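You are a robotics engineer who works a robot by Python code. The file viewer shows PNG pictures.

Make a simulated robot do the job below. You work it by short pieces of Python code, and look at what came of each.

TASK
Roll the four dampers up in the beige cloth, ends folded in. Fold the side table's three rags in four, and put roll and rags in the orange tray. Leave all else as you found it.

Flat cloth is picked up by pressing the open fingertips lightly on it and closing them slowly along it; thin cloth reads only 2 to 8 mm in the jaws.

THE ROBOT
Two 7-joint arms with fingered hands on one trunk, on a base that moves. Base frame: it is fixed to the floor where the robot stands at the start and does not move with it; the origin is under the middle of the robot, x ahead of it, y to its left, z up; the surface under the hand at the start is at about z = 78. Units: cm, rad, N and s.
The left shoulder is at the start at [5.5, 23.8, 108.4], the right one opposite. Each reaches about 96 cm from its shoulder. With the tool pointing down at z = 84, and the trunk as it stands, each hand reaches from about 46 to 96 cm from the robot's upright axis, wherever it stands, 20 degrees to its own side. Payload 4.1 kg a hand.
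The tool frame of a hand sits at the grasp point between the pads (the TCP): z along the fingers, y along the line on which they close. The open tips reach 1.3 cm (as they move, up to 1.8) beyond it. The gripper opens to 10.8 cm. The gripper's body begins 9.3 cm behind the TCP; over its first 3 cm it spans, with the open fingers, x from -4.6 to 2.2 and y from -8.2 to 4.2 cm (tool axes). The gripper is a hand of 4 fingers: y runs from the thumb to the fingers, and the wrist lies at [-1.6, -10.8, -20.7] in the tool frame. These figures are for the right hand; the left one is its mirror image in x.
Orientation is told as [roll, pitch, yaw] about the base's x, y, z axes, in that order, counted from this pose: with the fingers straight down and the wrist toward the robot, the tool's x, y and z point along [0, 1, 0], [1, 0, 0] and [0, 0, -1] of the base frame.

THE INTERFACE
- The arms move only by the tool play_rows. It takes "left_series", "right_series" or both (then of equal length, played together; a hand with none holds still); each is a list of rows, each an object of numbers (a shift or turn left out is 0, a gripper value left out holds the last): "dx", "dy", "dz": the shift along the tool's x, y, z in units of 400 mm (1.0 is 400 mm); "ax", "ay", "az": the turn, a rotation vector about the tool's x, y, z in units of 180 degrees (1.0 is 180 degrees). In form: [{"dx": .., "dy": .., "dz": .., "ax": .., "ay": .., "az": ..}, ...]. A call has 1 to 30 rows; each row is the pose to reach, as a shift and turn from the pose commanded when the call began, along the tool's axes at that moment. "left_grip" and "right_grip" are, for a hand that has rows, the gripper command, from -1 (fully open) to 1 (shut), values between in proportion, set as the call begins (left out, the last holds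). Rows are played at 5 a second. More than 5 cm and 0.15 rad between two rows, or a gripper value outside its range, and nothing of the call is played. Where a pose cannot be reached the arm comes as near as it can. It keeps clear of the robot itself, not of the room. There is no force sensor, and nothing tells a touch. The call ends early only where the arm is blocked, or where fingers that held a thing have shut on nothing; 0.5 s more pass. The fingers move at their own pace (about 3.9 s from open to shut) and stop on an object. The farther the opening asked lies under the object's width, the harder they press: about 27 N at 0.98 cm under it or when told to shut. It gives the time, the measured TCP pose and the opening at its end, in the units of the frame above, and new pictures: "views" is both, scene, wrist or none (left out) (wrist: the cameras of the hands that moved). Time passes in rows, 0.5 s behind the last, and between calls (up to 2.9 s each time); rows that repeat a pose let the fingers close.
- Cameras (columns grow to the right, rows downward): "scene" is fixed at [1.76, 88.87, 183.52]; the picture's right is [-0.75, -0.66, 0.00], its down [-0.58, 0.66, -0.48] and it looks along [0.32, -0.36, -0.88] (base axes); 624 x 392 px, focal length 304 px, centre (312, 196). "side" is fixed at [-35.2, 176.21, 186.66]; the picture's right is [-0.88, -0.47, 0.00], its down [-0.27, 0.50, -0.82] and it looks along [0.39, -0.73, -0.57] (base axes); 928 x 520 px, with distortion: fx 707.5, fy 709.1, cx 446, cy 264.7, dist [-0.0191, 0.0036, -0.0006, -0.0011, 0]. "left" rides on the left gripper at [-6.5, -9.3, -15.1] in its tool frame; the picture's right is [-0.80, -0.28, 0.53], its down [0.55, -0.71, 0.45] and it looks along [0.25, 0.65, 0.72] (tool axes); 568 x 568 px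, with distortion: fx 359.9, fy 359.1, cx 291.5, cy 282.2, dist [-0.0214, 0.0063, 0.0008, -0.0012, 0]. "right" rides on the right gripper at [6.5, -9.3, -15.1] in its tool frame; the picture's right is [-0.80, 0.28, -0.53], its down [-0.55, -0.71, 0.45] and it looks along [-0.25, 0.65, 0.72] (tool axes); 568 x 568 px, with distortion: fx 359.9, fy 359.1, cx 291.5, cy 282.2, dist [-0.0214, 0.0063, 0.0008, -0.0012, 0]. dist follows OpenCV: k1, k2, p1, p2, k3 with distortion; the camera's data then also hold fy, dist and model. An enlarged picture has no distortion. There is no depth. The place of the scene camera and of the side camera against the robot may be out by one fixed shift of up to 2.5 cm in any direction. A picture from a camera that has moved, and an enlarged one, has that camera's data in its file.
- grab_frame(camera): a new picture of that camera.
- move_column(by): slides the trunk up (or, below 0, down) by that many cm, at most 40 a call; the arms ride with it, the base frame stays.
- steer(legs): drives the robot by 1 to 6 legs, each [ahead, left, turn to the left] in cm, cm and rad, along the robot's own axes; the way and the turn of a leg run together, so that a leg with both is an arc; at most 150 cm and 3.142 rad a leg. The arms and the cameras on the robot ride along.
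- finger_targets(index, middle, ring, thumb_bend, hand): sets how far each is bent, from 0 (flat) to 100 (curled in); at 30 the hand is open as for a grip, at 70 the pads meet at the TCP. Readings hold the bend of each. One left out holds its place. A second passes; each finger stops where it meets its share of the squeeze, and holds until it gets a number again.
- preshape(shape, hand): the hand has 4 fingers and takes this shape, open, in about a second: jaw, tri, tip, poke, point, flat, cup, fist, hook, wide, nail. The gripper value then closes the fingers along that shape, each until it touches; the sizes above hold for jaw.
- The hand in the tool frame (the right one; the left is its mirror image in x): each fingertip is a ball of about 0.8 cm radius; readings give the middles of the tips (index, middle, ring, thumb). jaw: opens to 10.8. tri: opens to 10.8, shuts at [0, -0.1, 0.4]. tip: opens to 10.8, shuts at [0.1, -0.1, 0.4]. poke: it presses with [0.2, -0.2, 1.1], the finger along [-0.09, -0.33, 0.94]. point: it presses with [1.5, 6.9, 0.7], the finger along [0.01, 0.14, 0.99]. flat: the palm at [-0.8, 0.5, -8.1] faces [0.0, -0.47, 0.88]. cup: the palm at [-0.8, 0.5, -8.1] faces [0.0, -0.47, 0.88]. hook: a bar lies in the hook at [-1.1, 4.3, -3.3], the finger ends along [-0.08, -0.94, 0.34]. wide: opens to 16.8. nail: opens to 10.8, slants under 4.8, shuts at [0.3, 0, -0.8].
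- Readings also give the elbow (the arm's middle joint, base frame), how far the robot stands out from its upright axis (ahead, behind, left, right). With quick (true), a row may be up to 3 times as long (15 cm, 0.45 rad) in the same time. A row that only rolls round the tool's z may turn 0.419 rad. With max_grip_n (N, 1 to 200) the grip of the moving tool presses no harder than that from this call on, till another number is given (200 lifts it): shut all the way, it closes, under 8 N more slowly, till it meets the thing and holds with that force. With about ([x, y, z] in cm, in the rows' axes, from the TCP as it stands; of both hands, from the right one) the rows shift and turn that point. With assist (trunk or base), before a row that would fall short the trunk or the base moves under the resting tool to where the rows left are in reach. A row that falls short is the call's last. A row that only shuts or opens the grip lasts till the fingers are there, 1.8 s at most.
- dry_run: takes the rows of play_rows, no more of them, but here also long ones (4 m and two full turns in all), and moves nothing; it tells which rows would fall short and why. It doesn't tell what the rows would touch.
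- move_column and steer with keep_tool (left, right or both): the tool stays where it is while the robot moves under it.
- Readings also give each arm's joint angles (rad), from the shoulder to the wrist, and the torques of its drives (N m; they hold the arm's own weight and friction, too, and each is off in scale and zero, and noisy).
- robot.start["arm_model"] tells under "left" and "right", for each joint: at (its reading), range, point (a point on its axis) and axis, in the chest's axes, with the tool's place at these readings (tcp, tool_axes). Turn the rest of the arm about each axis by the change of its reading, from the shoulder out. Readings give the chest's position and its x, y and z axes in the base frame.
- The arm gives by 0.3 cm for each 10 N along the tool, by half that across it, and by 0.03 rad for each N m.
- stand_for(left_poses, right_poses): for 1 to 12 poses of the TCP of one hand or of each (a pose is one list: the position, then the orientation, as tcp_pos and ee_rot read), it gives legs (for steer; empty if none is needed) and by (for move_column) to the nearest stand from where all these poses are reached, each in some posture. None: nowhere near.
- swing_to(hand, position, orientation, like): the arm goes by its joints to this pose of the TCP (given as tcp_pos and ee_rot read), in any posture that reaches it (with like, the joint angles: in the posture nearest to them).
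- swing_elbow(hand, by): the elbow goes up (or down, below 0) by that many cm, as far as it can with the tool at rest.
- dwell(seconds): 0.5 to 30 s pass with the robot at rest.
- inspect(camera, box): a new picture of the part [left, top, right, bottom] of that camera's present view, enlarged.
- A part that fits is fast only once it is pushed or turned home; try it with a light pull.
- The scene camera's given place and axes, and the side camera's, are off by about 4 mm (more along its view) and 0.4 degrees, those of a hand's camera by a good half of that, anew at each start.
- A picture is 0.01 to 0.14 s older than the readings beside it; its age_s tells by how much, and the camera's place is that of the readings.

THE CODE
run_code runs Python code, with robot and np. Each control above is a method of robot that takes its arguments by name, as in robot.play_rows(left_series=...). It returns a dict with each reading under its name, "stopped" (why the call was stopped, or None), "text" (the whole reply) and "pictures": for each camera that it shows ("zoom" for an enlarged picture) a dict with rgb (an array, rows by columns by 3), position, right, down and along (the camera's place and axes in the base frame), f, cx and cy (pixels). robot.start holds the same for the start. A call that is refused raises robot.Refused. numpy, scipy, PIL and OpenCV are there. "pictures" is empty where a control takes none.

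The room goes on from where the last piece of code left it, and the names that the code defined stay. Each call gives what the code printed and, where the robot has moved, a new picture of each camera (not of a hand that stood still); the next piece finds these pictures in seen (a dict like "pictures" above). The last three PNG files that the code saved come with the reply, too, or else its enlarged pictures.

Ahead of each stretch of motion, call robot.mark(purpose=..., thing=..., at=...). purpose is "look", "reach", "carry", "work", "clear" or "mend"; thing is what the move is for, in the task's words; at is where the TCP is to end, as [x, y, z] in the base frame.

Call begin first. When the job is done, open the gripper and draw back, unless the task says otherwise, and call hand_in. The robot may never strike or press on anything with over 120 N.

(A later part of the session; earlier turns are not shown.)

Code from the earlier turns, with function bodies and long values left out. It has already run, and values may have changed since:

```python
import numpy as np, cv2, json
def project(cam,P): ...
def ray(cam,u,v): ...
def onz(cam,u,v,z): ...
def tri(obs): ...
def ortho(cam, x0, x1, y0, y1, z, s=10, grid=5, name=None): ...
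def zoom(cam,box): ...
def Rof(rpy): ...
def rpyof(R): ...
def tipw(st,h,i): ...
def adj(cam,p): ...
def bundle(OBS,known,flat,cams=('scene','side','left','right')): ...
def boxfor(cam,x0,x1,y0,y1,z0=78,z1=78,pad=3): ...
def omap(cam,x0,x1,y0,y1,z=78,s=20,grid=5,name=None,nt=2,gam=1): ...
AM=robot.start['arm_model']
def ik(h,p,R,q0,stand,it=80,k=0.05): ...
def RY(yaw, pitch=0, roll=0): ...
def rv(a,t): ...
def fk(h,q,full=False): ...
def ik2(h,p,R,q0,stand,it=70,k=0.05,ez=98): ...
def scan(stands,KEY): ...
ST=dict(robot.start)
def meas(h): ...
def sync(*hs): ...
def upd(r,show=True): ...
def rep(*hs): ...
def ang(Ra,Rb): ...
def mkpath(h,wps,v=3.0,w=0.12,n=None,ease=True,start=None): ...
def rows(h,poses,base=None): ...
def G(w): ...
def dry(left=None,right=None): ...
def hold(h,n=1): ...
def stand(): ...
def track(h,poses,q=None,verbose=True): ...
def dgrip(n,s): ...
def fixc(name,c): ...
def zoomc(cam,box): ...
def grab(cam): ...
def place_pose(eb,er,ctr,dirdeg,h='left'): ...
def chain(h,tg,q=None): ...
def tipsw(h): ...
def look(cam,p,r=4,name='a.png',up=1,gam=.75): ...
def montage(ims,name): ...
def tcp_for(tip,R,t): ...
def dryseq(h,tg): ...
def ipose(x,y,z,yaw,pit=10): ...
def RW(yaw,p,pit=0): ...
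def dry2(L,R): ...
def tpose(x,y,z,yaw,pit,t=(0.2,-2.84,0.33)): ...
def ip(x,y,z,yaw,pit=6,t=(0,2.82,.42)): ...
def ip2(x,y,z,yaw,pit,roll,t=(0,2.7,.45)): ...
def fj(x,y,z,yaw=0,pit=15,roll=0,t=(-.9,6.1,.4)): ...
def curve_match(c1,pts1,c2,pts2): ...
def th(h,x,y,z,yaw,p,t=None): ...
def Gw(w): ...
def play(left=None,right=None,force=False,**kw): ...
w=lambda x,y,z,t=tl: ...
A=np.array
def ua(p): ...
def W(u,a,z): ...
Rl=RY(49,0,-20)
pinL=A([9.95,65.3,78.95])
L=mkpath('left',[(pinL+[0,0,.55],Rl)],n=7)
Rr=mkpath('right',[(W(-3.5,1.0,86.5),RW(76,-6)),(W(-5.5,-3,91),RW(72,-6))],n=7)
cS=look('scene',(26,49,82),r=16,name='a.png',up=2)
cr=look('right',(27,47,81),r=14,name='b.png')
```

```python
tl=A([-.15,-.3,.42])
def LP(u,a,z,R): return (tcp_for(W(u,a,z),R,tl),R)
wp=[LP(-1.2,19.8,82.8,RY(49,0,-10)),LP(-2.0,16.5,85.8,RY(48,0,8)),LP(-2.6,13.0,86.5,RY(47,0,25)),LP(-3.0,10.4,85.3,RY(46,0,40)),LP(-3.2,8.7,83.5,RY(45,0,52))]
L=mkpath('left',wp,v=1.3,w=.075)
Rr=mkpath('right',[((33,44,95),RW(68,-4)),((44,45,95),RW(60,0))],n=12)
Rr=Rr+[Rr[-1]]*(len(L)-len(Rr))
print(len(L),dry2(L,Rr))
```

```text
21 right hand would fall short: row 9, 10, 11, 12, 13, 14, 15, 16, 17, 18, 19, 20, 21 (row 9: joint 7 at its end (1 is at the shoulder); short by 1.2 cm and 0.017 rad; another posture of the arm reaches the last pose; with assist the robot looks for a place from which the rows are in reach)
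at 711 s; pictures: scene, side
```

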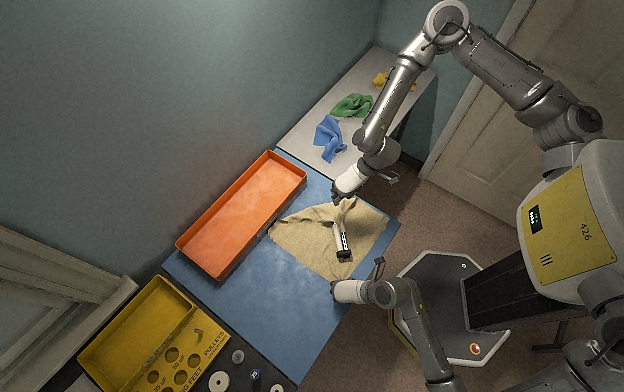

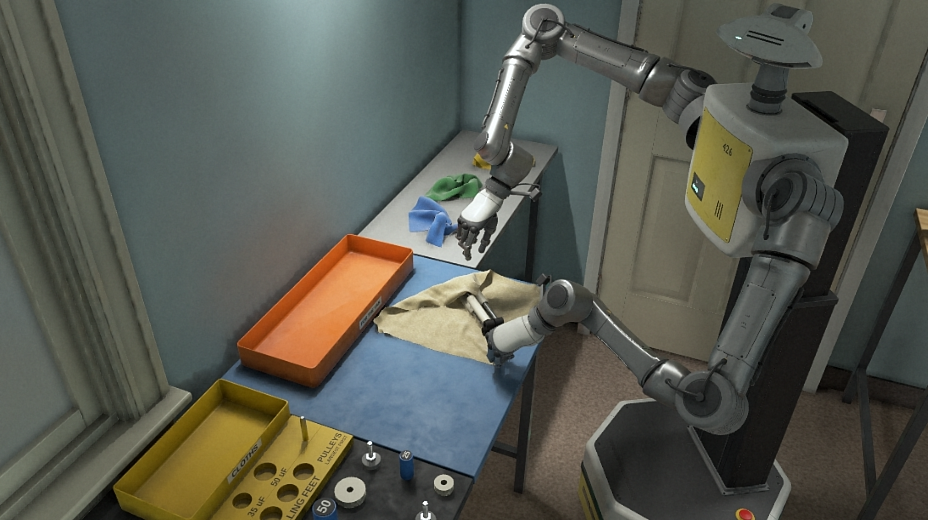

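```python
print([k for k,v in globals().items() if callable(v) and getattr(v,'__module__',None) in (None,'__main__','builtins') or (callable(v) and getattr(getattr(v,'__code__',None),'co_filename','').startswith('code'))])
am=robot.start['arm_model']
for h in ('left','right'):
    print(h,am[h].keys() if isinstance(am[h],dict) else type(am[h]))
    print(am[h])
print({k:v for k,v in ST.items() if 'chest' in k or 'base' in k or 'robot' in k})
```

```text
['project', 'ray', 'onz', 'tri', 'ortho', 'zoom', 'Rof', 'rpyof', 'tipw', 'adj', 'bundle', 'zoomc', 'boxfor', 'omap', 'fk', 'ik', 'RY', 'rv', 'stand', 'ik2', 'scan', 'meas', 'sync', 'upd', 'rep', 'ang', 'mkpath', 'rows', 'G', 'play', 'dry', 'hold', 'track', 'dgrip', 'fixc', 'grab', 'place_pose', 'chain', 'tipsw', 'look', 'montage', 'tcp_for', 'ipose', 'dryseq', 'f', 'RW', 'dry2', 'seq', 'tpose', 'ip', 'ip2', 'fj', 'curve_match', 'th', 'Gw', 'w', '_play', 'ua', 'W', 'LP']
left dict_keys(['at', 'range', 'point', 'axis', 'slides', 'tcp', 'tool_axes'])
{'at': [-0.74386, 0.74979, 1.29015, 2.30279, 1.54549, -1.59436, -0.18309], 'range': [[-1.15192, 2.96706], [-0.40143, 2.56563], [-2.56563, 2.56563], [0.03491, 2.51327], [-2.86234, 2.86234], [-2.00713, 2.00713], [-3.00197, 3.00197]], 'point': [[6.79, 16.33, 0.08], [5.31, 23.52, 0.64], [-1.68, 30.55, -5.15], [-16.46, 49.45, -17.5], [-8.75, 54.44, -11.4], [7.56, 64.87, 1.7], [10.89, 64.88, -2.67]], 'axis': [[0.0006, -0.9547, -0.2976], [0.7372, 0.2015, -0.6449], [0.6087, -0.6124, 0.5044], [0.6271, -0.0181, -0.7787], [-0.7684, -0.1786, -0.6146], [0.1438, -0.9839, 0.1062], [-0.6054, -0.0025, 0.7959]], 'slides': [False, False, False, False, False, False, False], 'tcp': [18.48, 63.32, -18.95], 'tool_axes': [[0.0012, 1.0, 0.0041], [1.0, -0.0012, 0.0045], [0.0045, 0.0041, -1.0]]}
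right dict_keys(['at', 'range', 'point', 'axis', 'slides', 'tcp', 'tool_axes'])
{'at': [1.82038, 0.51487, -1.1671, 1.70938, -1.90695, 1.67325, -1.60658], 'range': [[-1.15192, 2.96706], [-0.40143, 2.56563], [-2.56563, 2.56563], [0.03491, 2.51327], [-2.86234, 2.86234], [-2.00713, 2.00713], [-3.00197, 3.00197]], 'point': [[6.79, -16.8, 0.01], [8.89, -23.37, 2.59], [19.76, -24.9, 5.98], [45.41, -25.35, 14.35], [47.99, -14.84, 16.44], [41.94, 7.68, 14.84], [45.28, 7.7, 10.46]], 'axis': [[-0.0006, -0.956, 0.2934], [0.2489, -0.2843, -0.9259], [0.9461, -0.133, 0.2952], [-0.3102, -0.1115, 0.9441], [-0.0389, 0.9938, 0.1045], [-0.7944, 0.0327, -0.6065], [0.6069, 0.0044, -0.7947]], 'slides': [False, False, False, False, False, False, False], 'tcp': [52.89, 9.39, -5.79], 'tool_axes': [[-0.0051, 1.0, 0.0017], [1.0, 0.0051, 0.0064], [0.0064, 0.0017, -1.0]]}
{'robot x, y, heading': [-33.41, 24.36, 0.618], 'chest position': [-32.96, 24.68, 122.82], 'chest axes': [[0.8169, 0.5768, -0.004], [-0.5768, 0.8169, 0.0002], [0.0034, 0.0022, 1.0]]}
at 711 s; pictures: none, as the robot has not moved
```

```python
rng=np.random.default_rng(0)
def postures(h,p,R,n=30,st=None):
    rg=np.array(AM[h]['range']);out=[]
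    for i in range(n):
        q0=rg[:,0]+(rg[:,1]-rg[:,0])*rng.uniform(.15,.85,7)
        q,e,m,pts=ik2(h,p,R,q0,st or stand(),it=90)
        if e<.3 and not any(np.abs(q-o[0]).max()<.35 for o in out): out.append((q,m,pts[3]))
    return sorted(out,key=lambda o:-o[1])
pw=A([44,45,96.]);Rw=RY(55)
for q,m,el in postures('right',pw,Rw):
    print(q,round(m,2),el)
    cur=(pw,Rw)
    for t in [(A([38.5,66,79.2]),RY(50)),(W(5,0,95),RY(50)),(W(-6,1,95),RY(50,10)),(W(-16,1,80),RY(50,20))]:
        ps=mkpath('right',[t],start=cur);print('    ',end='');q=track('right',ps,q);cur=ps[-1]
```

```text
[ 0.85  0.89 -0.72  1.65  0.95 -1.16  0.44] 0.85 [ 23.5    5.38 110.17]
    right maxerr 0.00 minmargin 0.68 minelbz 104 end elbow [ 16.23  27.09 104.08] q [ 0.98  0.28 -0.95  0.91  0.61 -0.87  0.6 ]
    right maxerr 0.00 minmargin 0.58 minelbz 103 end elbow [ 20.97  14.23 104.64] q [ 0.85  0.61 -0.8   1.84  0.6  -1.43  0.83]
    right maxerr 0.00 minmargin 0.31 minelbz 104 end elbow [ 20.73  10.12 103.79] q [ 0.77  0.69 -0.77  2.13  0.74 -1.69  0.95]
    right maxerr 0.00 minmargin 0.32 minelbz 97 end elbow [15.33  3.21 97.5 ] q [ 0.5   0.71 -0.92  2.15  0.59 -1.59  0.95]
[ 1.02 -0.15  0.76  1.44 -0.2  -1.67 -0.7 ] 0.25 [  8.12  35.87 103.55]
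    right maxerr 0.00 minmargin 0.12 minelbz 102 end elbow [  4.73  38.79 104.36] q [ 1.04 -0.26  0.63  0.67 -0.39 -0.91 -0.2 ]
    right maxerr 2.15 minmargin 0.02 minelbz 98 end elbow [-2.9  37.04 97.85] q [ 0.77 -0.38  0.29  1.65 -0.3  -1.65 -0.28]
    right maxerr 0.20 minmargin 0.02 minelbz 95 end elbow [-5.39 34.59 94.77] q [ 0.63 -0.38  0.13  1.92 -0.34 -1.99 -0.28]
    right maxerr 0.05 minmargin 0.02 minelbz 89 end elbow [-13.86  26.69  88.67] q [ 0.21 -0.38  0.01  1.96 -0.33 -1.85 -0.32]
[ 1.65 -0.23  2.12  1.64  2.34  1.32  1.5 ] 0.17 [  6.39  44.19 121.06]
    right maxerr 0.00 minmargin 0.04 minelbz 113 end elbow [  3.89  43.54 112.8 ] q [ 1.44 -0.33  2.2   0.97  2.26  0.65  1.95]
    right maxerr 14.56 minmargin 0.02 minelbz 113 end elbow [ -3.68  47.91 130.54] q [ 2.05 -0.38  2.55  1.89  2.39  0.97  1.51]
    right maxerr 22.38 minmargin 0.02 minelbz 131 end elbow [ -5.75  47.74 133.99] q [ 2.17 -0.38  2.55  2.21  2.29  1.13  1.48]
    right maxerr 33.22 minmargin 0.02 minelbz 125 end elbow [ -1.11  47.56 124.77] q [ 1.86 -0.38  2.55  2.29  2.54  1.13  1.31]
[ 0.76  0.63 -0.1   1.31 -2.35  1.39  2.98] 0.02 [ 20.69  10.6  103.74]
    right maxerr 1.51 minmargin 0.02 minelbz 100 end elbow [ 13.45  29.24 102.33] q [ 0.92  0.12 -0.02  0.69 -2.84  0.93  2.98]
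    right maxerr 6.13 minmargin 0.02 minelbz 95 end elbow [ 9.68 23.78 95.11] q [ 0.68  0.11  0.07  1.67 -2.84  1.68  2.98]
    right maxerr 7.14 minmargin 0.02 minelbz 92 end elbow [ 7.3  21.58 92.47] q [ 0.57  0.1   0.07  1.95 -2.84  1.99  2.98]
    right maxerr 7.08 minmargin 0.02 minelbz 86 end elbow [-1.33 12.32 86.41] q [ 0.22  0.13 -0.03  1.99 -2.84  1.89  2.98]
at 711 s; pictures: none, as the robot has not moved
```

```python
def worldfk(h,q):
    x,y,t_,zc=stand();Rb=rv(A([0,0,1.]),t_);P,RR,pts,axs=fk(h,q,True)
    return Rb@P+[x,y,zc],Rb@RR,pts@Rb.T+[x,y,zc]
q0=A(ST['right_joint angles'])
pw=A([43,43,97.])
q1=ik2('right',pw,Rw,[0.85,0.89,-0.72,1.65,0.95,-1.16,0.44],stand())[0];print(q1)
for s in np.linspace(0,1,11):
    P,RR,pts=worldfk('right',q0+(q1-q0)*s)
    print(round(s,1),P,'cam',P+RR@[6.5,-9.3,-15.1],'wr',pts[5],'elb',pts[3])
```

```text
[ 0.88  1.01 -0.82  1.74  1.   -1.09  0.52]
0.0 [25.35 45.77 91.42] cam [ 14.68  38.78 105.35] wr [ 21.28  34.82 111.72] elb [ 24.93  11.63 135.38]
0.1 [16.53 51.45 94.59] cam [ 12.25  43.83 111.34] wr [ 19.31  36.91 112.74] elb [ 25.52  11.32 133.  ]
0.2 [ 11.86  57.46 101.86] cam [ 14.27  47.37 117.65] wr [ 18.3   38.81 114.48] elb [ 25.96  10.85 130.61]
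0.3 [ 12.7   62.28 110.79] cam [ 19.59  48.69 121.95] wr [ 18.43  40.33 116.62] elb [ 26.25  10.23 128.25]
0.4 [ 18.68  64.7  118.47] cam [ 25.99  47.87 122.95] wr [ 19.73  41.3  118.78] elb [ 26.39   9.48 125.92]
0.5 [ 27.85  64.21 122.54] cam [ 31.17  45.69 120.87] wr [ 22.07  41.6  120.6 ] elb [ 26.37   8.58 123.63]
0.6 [ 37.41  61.12 121.98] cam [ 33.8   43.22 117.15] wr [ 25.2   41.14 121.76] elb [ 26.2    7.55 121.4 ]
0.7 [ 44.73  56.39 117.26] cam [ 33.96  41.3  113.64] wr [ 28.74  39.97 122.04] elb [ 25.88   6.4  119.24]
0.8 [ 48.14  51.2  110.09] cam [ 32.85  40.21 111.63] wr [ 32.31  38.15 121.38] elb [ 25.4    5.12 117.17]
0.9 [ 47.28  46.57 102.68] cam [ 31.99  39.67 111.35] wr [ 35.53  35.83 119.86] elb [ 24.77   3.74 115.19]
1.0 [43. 43. 97.] cam [ 32.34  39.11 112.1 ] wr [ 38.11  33.19 117.7 ] elb [ 23.99   2.24 113.32]
at 711 s; pictures: none, as the robot has not moved
```

```python
robot.mark(purpose='clear',thing='right end of the beige cloth',at=[45,43,97])
Rr=mkpath('right',[((32,42,95),RW(74,-6)),((41,36,98),RW(76,-6))],v=3)
r=play(None,Rr)
pw=A([45,43,97.])
q1=ik2('right',pw,Rw,q1,stand())[0]
try:
    r=upd(robot.swing_to(hand='right',position=list(map(float,pw)),orientation=[0,0,float(np.radians(55))],like=list(map(float,q1))))
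    print(r['text'][:300])
except robot.Refused as e: print('REF',e)
sync('right');rep('right')
```

```text
Traceback (most recent call last):
  File "code252", line 3, in <module>
    r=play(None,Rr)
  File "code204", line 9, in play
    if 'every row' not in t: raise RuntimeError(t)
                             ^^^^^^^^^^^^^^^^^^^^^
RuntimeError: right hand would fall short: row 6, 7, 8 (row 6: joint 3, 5 at its end (1 is at the shoulder); short by 2.3 cm and 0.017 rad; another posture of the arm reaches the last pose; with assist the robot looks for a place from which the rows are in reach)
at 711 s; pictures: scene, side
```

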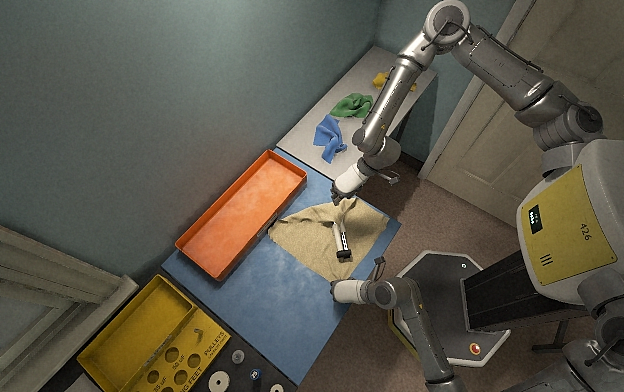

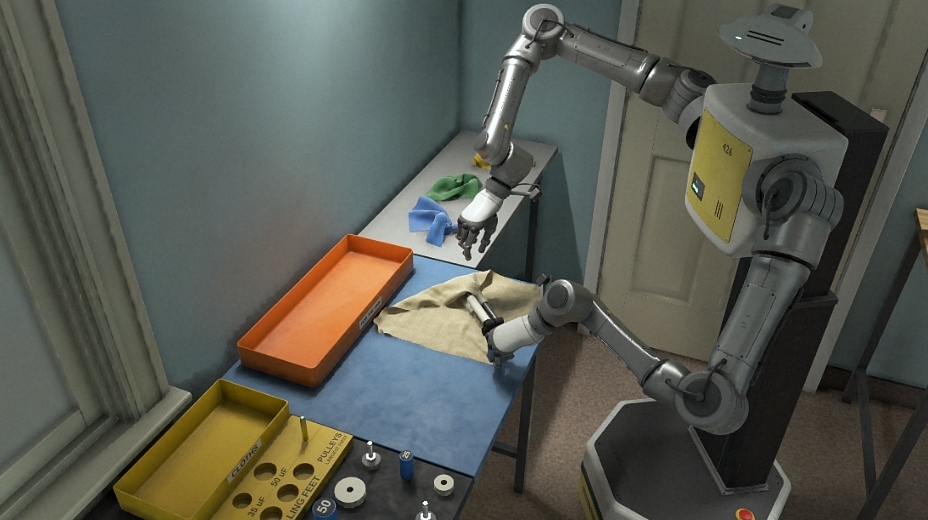

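```python
for tgt in [((38,42,94.5),RW(74,-6)),((36,43,94.5),RW(72,-6)),((34,43,94),RW(72,-6))]:
    Rr=mkpath('right',[tgt],v=3)
    t=dry2(hold('left',len(Rr)),Rr)
    if 'every row' in t: break
print(tgt[0],t[:80])
r=play(None,Rr)
pw=A([45,43,97.])
q1=ik2('right',pw,Rw,q1,stand())[0]
q0=A(ST['right_joint angles'])
for s in np.linspace(0,1,6):
    P,RR,pts=worldfk('right',q0+(q1-q0)*s)
    print(round(s,1),P,'cam',P+RR@[6.5,-9.3,-15.1],'wr',pts[5],'elb',pts[3])
try:
    r=upd(robot.swing_to(hand='right',position=list(map(float,pw)),orientation=[0,0,float(np.radians(55))],like=list(map(float,q1))))
    print(r['text'][:300])
except robot.Refused as e: print('REF',e)
sync('right');rep('right')
```

```text
(38, 42, 94.5) every row is in reach
0.0 [38.07 41.92 94.89] cam [ 27.73  34.65 108.92] wr [ 34.49  30.95 115.27] elb [ 21.49  17.19 142.87]
0.2 [ 21.68  58.8  100.91] cam [ 22.56  46.79 115.46] wr [ 26.44  38.48 111.53] elb [ 24.29  16.41 136.24]
0.4 [ 25.8   67.01 116.88] cam [ 29.79  48.81 119.97] wr [ 23.1   43.88 114.44] elb [ 25.93  14.5  129.73]
0.6 [ 42.79  61.56 120.54] cam [ 35.77  44.87 115.18] wr [ 26.53  44.78 118.96] elb [ 26.44  11.56 123.61]
0.8 [ 51.65  50.3  108.58] cam [ 34.91  41.76 110.45] wr [ 33.83  40.65 120.31] elb [ 25.86   7.7  118.12]
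1.0 [45. 43. 97.] cam [ 34.34  39.11 112.1 ] wr [ 40.11  33.2  117.7 ] elb [ 24.23   3.08 113.46]
t: 718.4
left_tcp_pos: [9.92, 65.26, 79.59]
left_ee_rot: [-0.346, 0.0, 0.855]
left_width: 0.0
left_shape: tip
left_bend: [68.0, 100.0, 100.0, 70.0]
left_fingertips: [[-0.17, 0.36, 0.39], [0.88, -0.24, -6.44], [2.67, -0.44, -7.1], [-0.14, -1.01, 0.42]]
left_joint angles: [0.483, 0.604, -1.014, 1.96, 
right [45.01 42.96 97.01] cmd [45.01 42.96 97.01] rpy [-0.11  0.11 55.18] w 3.1 elb [23.7, 3.0, 113.5] 
   tips [[-0.02, 2.25, 0.36], [-1.03, -0.38, -5.18], [-2.64, -0.74, -6.01], [-0.14, -2.4, 0.26]] 
   q [0.895, 0.988, -0.798, 1.665, 1.033, -1.089, 0.447] tq [22.52, 13.11, 11.89, 3.72, -0.99, 0.67, -0.24]
at 718 s; pictures: scene, right, side
```

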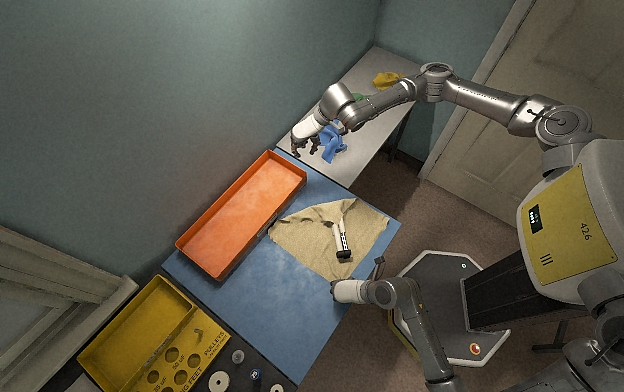

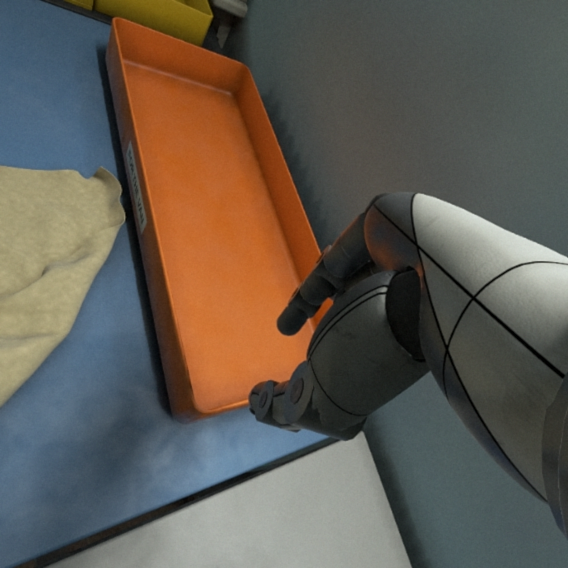

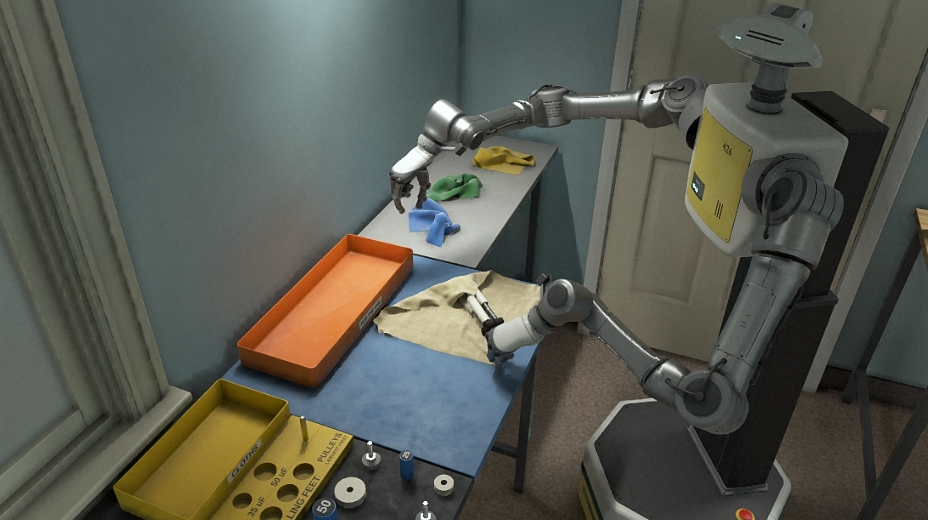

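```python
L=mkpath('left',wp,v=1.3,w=.075)
print(len(L),dry2(L,hold('right',len(L))))
robot.mark(purpose='work',thing='left end of the beige cloth',at=list(L[-1][0]))
k=15
r=play(L[:k],None)
Lrest=L[k:]
rep('left');print([(ua(t),t[2]) for t in tipsw('left')])
cS=look('scene',(17,56,82),r=12,name='a.png',up=2)
cl=look('left',(15,57,82),r=9,name='b.png')
cs=look('side',(17,56,82),r=10,name='c.png')
```

```text
21 every row is in reach
left [16.16 57.18 86.54] cmd [16.14 57.27 86.46] rpy [33.63 -0.4  46.52] w 0.0 elb [-8.4, 66.2, 109.8] 
   tips [[-0.23, 0.44, 0.59], [0.88, -0.24, -6.44], [2.67, -0.44, -7.1], [-0.11, -0.84, 0.35]] 
   q [1.223, 0.176, -1.52, 1.555, 0.66, -2.025, 1.588] tq [20.95, 2.63, 6.42, 2.3, -2.05, -0.81, -0.04]
[(array([-2.15, 11.42]), np.float64(85.92446846785327)), (array([-3.43, 11.47]), np.float64(86.18179134598795))]
at 722 s; pictures: scene, left, side, a.png, b.png, c.png
```

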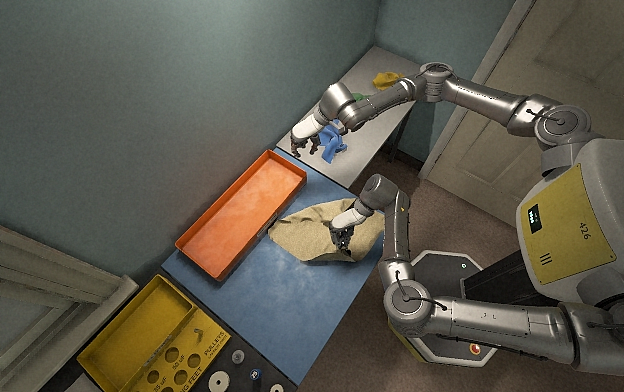

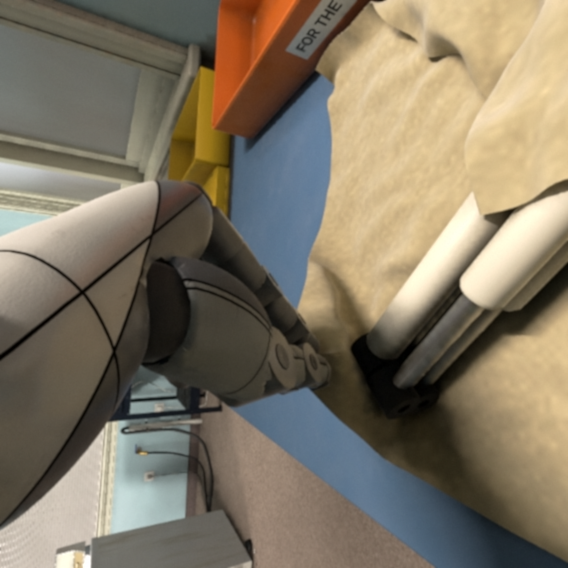

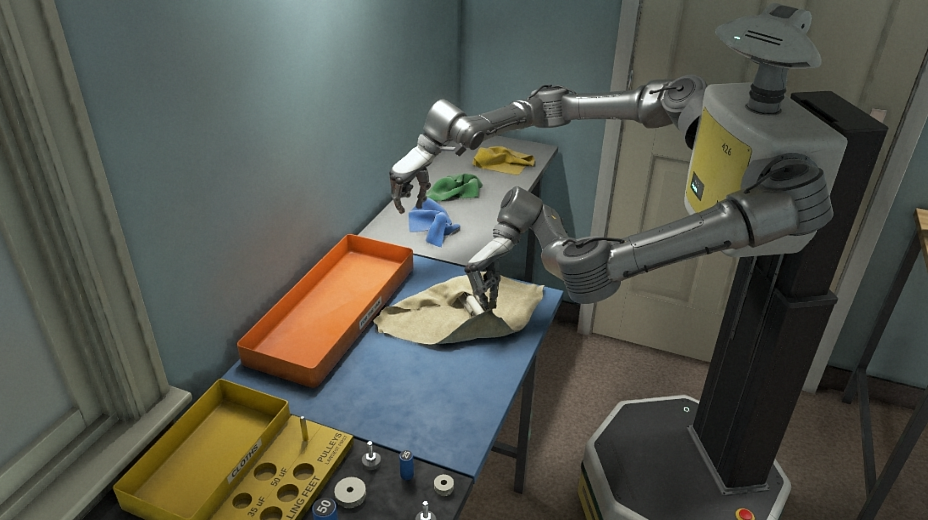

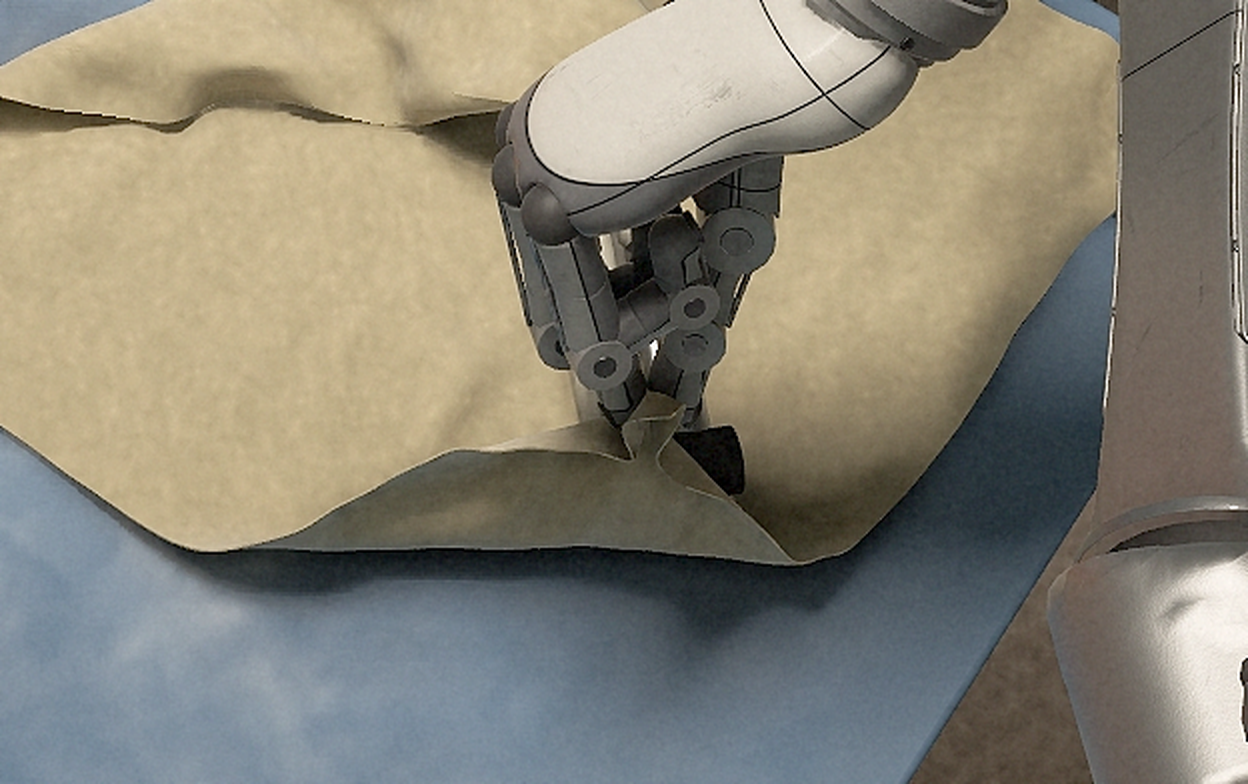

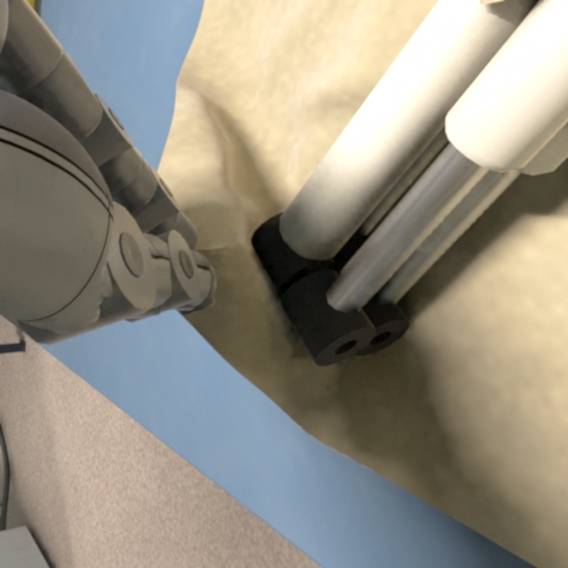

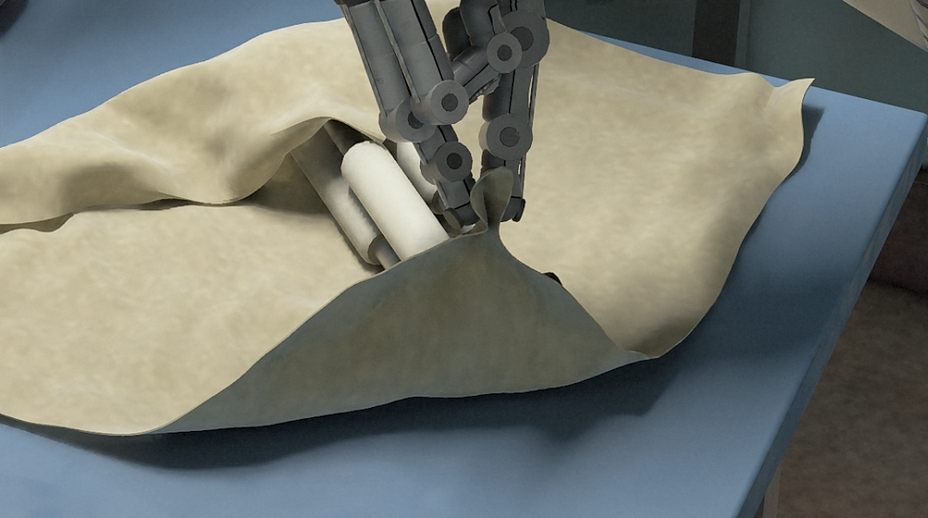

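```python
for p in [(640,547),(700,553),(400,548)]:
    print(p,[ua(onz(cS,p[0]/2,p[1]/2,z)) for z in (78.5,80,82)])
L=mkpath('left',[LP(-3.0,10.0,85.1,RY(46,0,42)),LP(-3.2,8.4,83.6,RY(45,0,52))],n=7)
print(dry2(L,hold('right',len(L))))
```

```text
(640, 547) [array([-2.83, 13.55]), array([-2.62, 13.96]), array([-2.34, 14.52])]
(700, 553) [array([-4.63, 14.01]), array([-4.39, 14.42]), array([-4.07, 14.97])]
(400, 548) [array([ 4.52, 12.47]), array([ 4.62, 12.9 ]), array([ 4.77, 13.48])]
every row is in reach
at 722 s; pictures: scene, side
```

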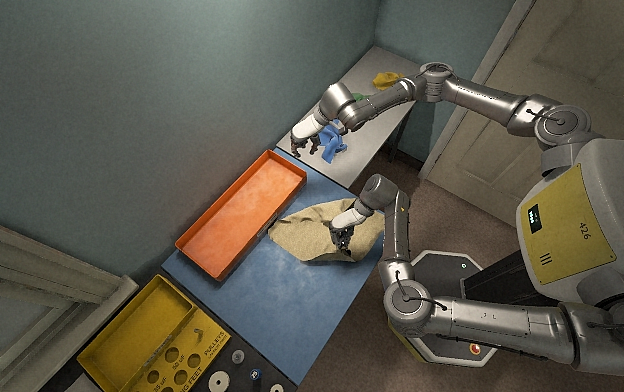

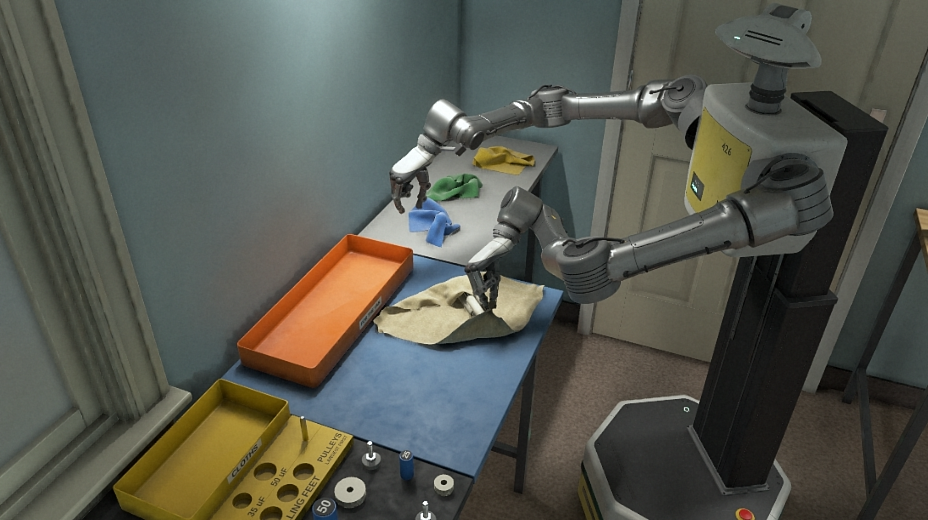

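```python
L=mkpath('left',[LP(-3.0,9.9,85.1,RY(46,0,42)),LP(-3.2,8.2,83.7,RY(45,0,52))],n=7)
r=play(L,None)
robot.mark(purpose='clear',thing='left end of the beige cloth',at=list(W(-4,3,88)))
r=play(hold('left',4),None,lw=3.1)
L=mkpath('left',[LP(-3.2,5.5,84.6,RY(44,0,48)),LP(-4.5,3.0,88,RY(38,0,32))],n=8)
r=play(L,None)
rep('left')
cS=look('scene',(20,53,82),r=14,name='a.png',up=2)
cs=look('side',(20,53,82),r=14,name='c.png')
```

```text
left [21.58 50.38 88.48] cmd [21.6  50.49 88.44] rpy [31.97 -0.29 38.22] w 3.27 elb [-3.8, 60.5, 116.1] 
   tips [[-0.09, 2.44, 0.43], [0.9, -0.41, -5.1], [2.63, -0.72, -6.04], [0.17, -2.35, 0.36]] 
   q [1.443, 0.038, -1.655, 1.435, 0.852, -1.831, 1.611] tq [21.46, 4.66, 6.53, -0.22, -1.89, -0.89, 0.04]
at 728 s; pictures: scene, left, side, a.png, c.png
```

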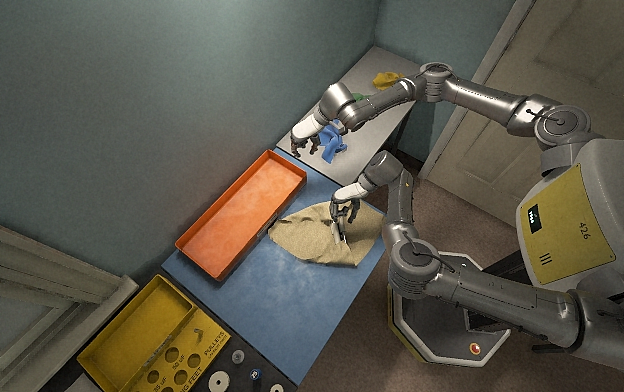

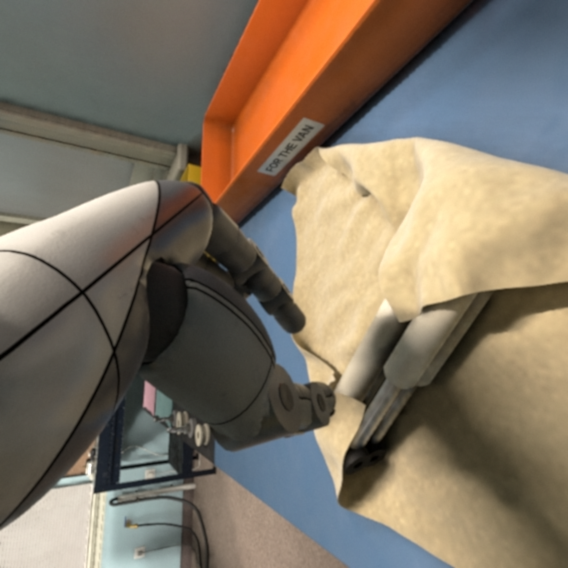

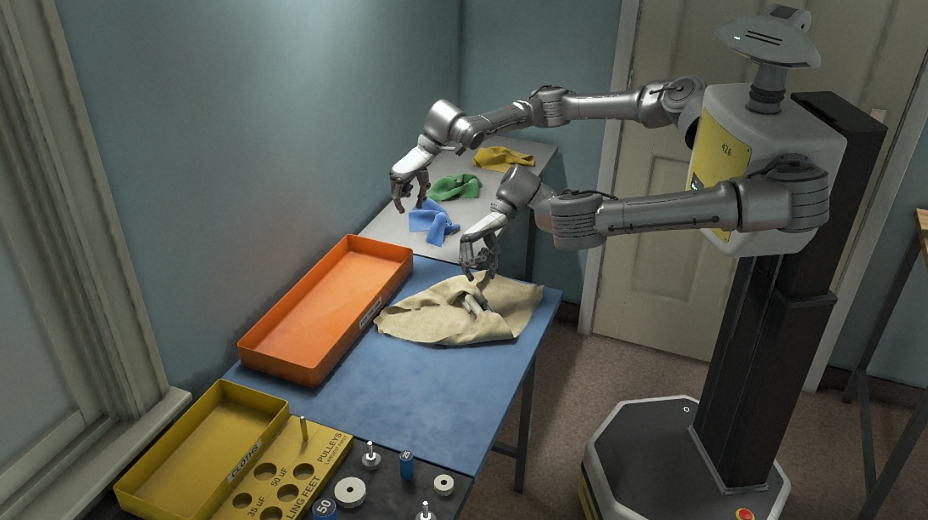

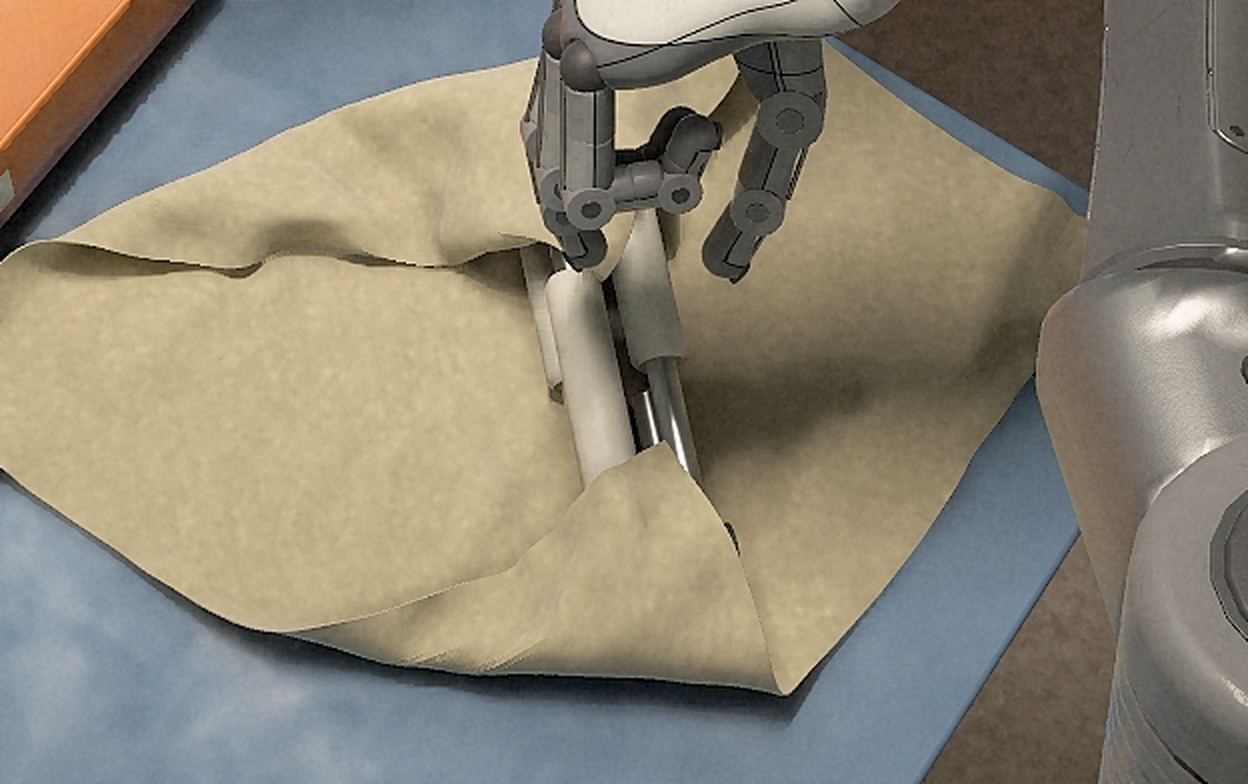

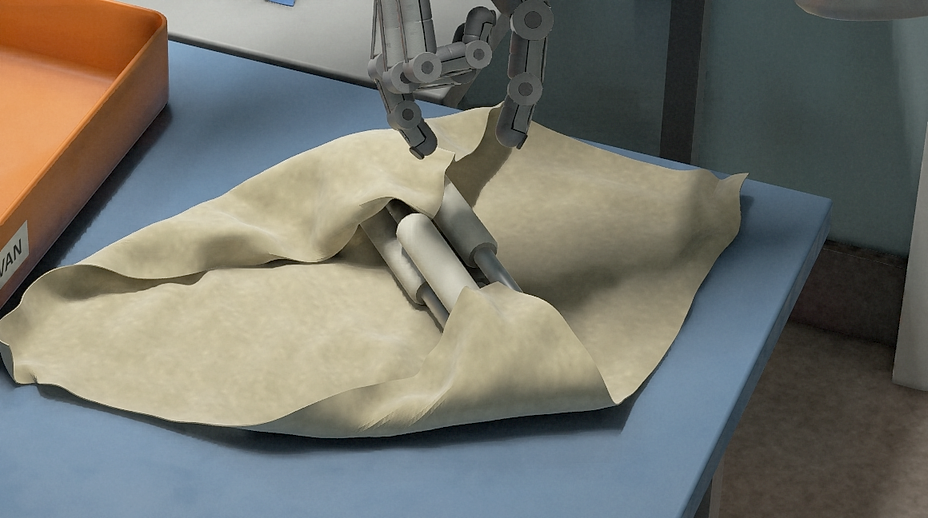

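```python
print('tip',ua(onz(cS,666/2,440/2,82.4)),'bulge',ua(onz(cS,660/2,680/2,80)),'fold end',ua(onz(cS,790/2,695/2,79.5)))
Rn=RY(-36,0,18)
pinN=A([13.8,37.2,78.95])
L=mkpath('left',[((18.5,45,88),RY(8,0,24)),(pinN+[0.3,.5,5],RY(-30,0,19)),(pinN+[0,0,2.5],Rn)],v=2.5,w=.11)
L2=mkpath('left',[(W(-15,1,88),RY(-38,0,8)),(W(-7,1.5,91),RY(-38,0,-5)),(W(-1,2,87),RY(-38,0,-15)),(W(1,2,81.5),RY(-38,0,-20))],start=L[-1],n=12)
print(len(L),dry2(L+L2,hold('right',len(L)+12)))
robot.mark(purpose='reach',thing='near corner of the beige cloth',at=list(pinN))
r=play(L,None)
rep('left');print(tipsw('left'))
cl=look('left',(13,36,78.3),r=7,name='a.png')
cs=look('side',(13,37,79),r=7,name='b.png')
cS=look('scene',(22,50,80),r=20,name='c.png',up=2)
```

```text
tip [-4.32  7.66] bulge [-2.76 15.43] fold end [-7.21 16.49]
15 every row is in reach
left [13.8  37.14 81.49] cmd [13.8  37.2  81.45] rpy [ 18.22  -0.17 -35.98] w 3.27 elb [-8.4, 69.3, 114.6] 
   tips [[-0.09, 2.44, 0.43], [0.9, -0.41, -5.1], [2.63, -0.72, -6.04], [0.17, -2.35, 0.36]] 
   q [1.358, 0.272, -1.915, 1.932, 0.258, -0.993, 1.185] tq [19.29, 3.06, 7.06, 2.65, -1.7, 0.02, -0.02]
[array([15.8 , 35.75, 81.06]), array([12.06, 38.74, 81.19])]
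at 731 s; pictures: scene, left, side, a.png, b.png, c.png
```

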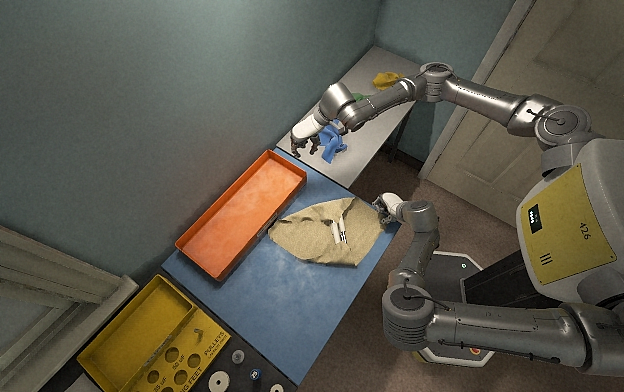

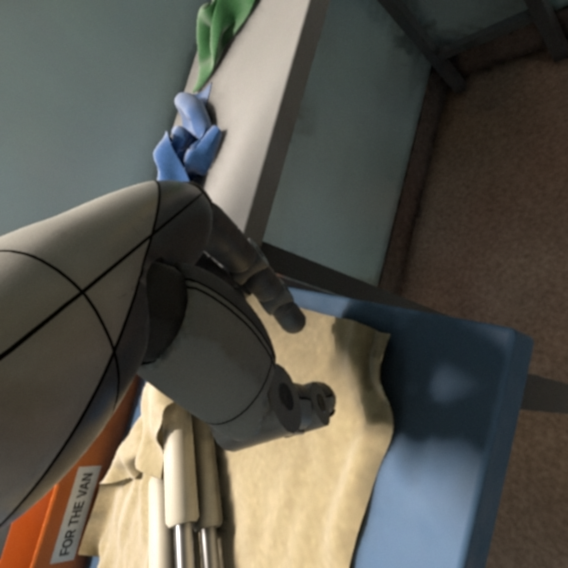

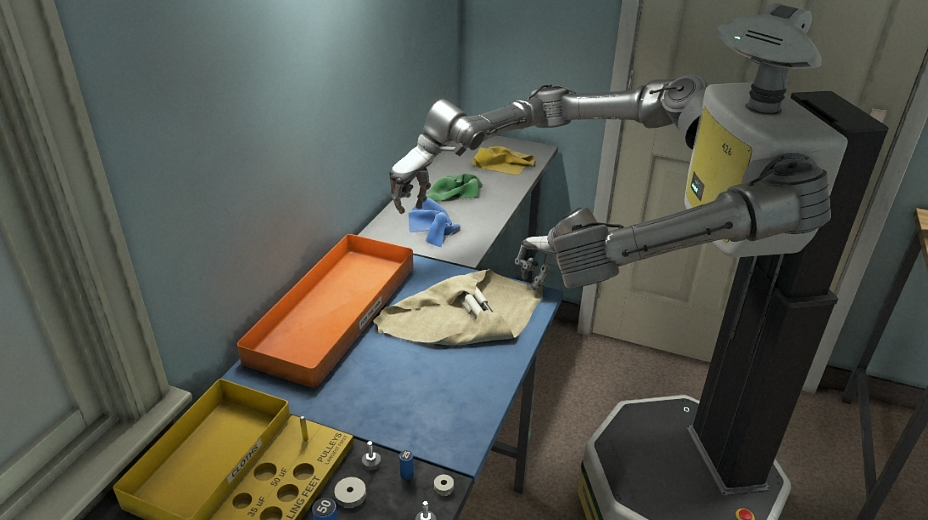

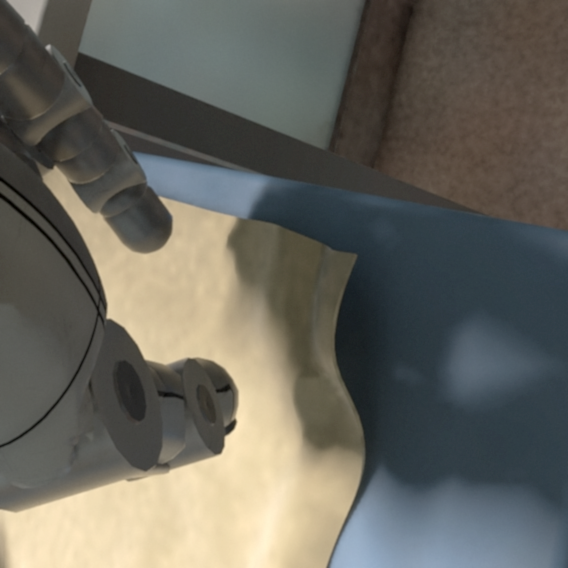

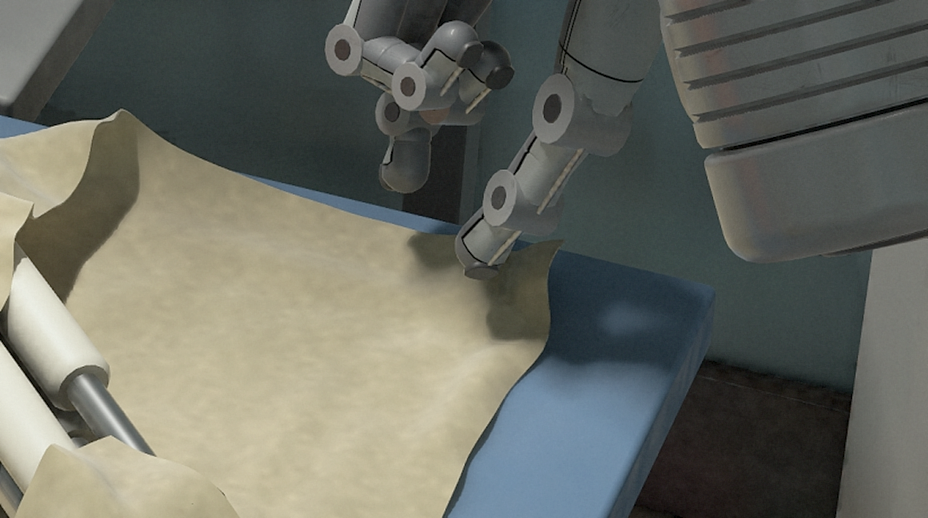

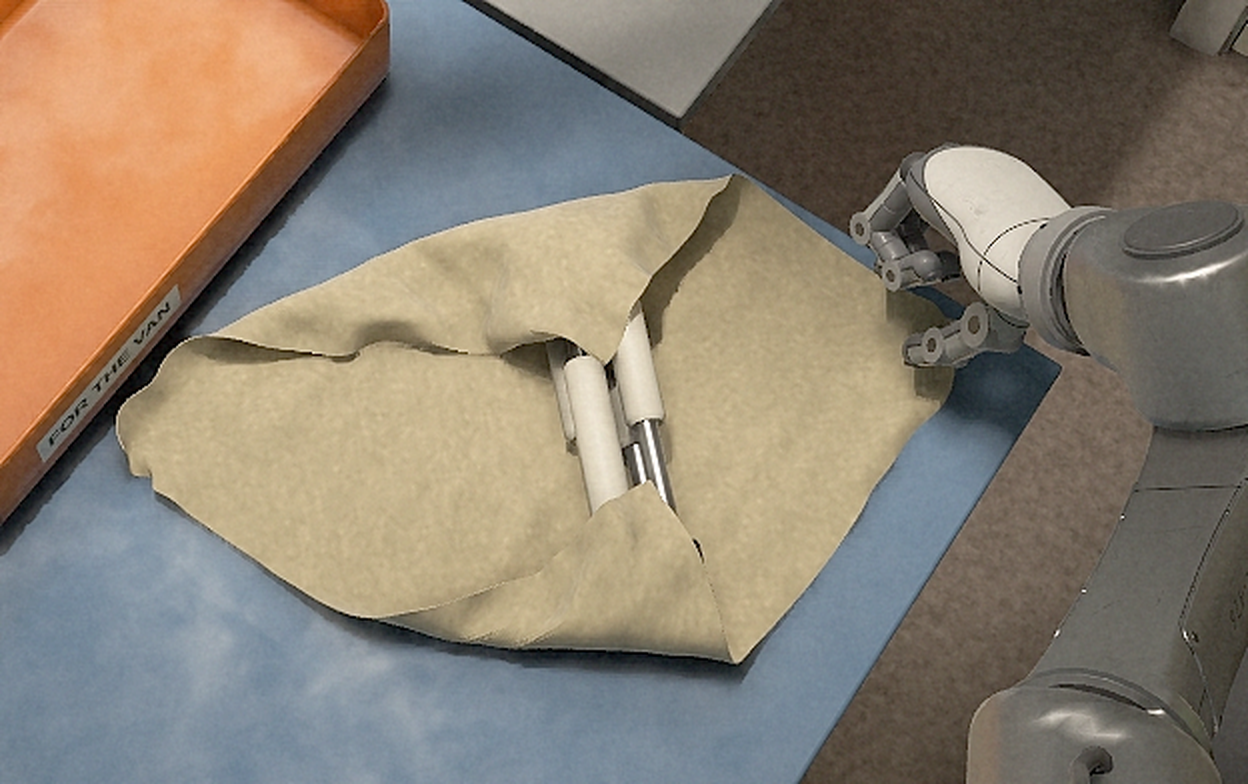

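```python
for p in [(170,198),(250,218),(330,248),(356,254),(335,345),(365,440),(345,530)]:
    print(p,onz(cl,*p,78.15),onz(cl,*p,78.6))
print(tri([(cl,356,254),(cs,564,240)]))
```

```text
(170, 198) [18.33 35.07 78.15] [17.8  35.04 78.6 ]
(250, 218) [14.9  34.78 78.15] [14.47 34.75 78.6 ]
(330, 248) [12.09 34.77 78.15] [11.74 34.74 78.6 ]
(356, 254) [11.33 34.69 78.15] [11.01 34.66 78.6 ]
(335, 345) [11.11 36.83 78.15] [10.79 36.74 78.6 ]
(365, 440) [ 9.64 38.39 78.15] [ 9.37 38.26 78.6 ]
(345, 530) [ 9.44 40.3  78.15] [ 9.17 40.12 78.6 ]
(array([10.69, 34.62, 79.22]), array([0.11, 0.11]))
at 731 s; pictures: none, as the robot has not moved
```

```python
pinN=A([13.25,37.15,78.95])
r=play(mkpath('left',[(pinN,Rn)],n=4),None)
r=play(hold('left',9),None,left_grip=1,max_grip_n=7)
rep('left');print([(ua(t),t[2]) for t in tipsw('left')])
cl=look('left',(13,37,79),r=6,name='a.png')
```

```text
STOPPED: stopped in row 9 (left hand): the held thing left the tool; the commanded pose is now the measured one
t: 735.0
left_tcp_pos: [13.22, 37.16, 79.28]
left_ee_rot: [0.316, -0.002, -0.627]
left_width: 1.0
left_shape: tip
left_bend: [71.0, 100.0, 100.0, 67.0]
left_fingertips: [[-0.25, 0.72, 0.19], [0.98, -0.29, -6.3], [2.73, -0.53, -7.08], [-0.12, -0.71, 0.18]]
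left_joint angles: [1.319, 0.26, -1.944, 1.899, 0.213, -0.983, 1.203]
left_joint torques: [18.07, 3.0, 5.79, 2.36, -1.48, 0.16, 0.02]
left_elbow: [-8.8, 69.0, 113.0]
right_tcp_pos: [45.04, 42.93, 96.97]
right_ee_rot: [0.0, 0.002, 0.963]
right_width: 3.1
right_shape: tip
right_bend: [58.0, 93.0, 95.0, 59.0]
right_fingertips: [[-0.02, 2.25, 0.3
left [13.22 37.16 79.28] cmd [13.22 37.16 79.28] rpy [ 18.11  -0.11 -35.92] w 1.0 elb [-8.8, 69.0, 113.0] 
   tips [[-0.25, 0.72, 0.19], [0.98, -0.29, -6.3], [2.73, -0.53, -7.08], [-0.12, -0.71, 0.18]] 
   q [1.319, 0.26, -1.944, 1.899, 0.213, -0.983, 1.203] tq [18.07, 3.0, 5.79, 2.36, -1.48, 0.16, 0.02]
[(array([-19.96,  -0.04]), np.float64(79.02315638092485)), (array([-19.94,   1.4 ]), np.float64(79.07020086852351))]
at 735 s; pictures: scene, left, side, a.png
```

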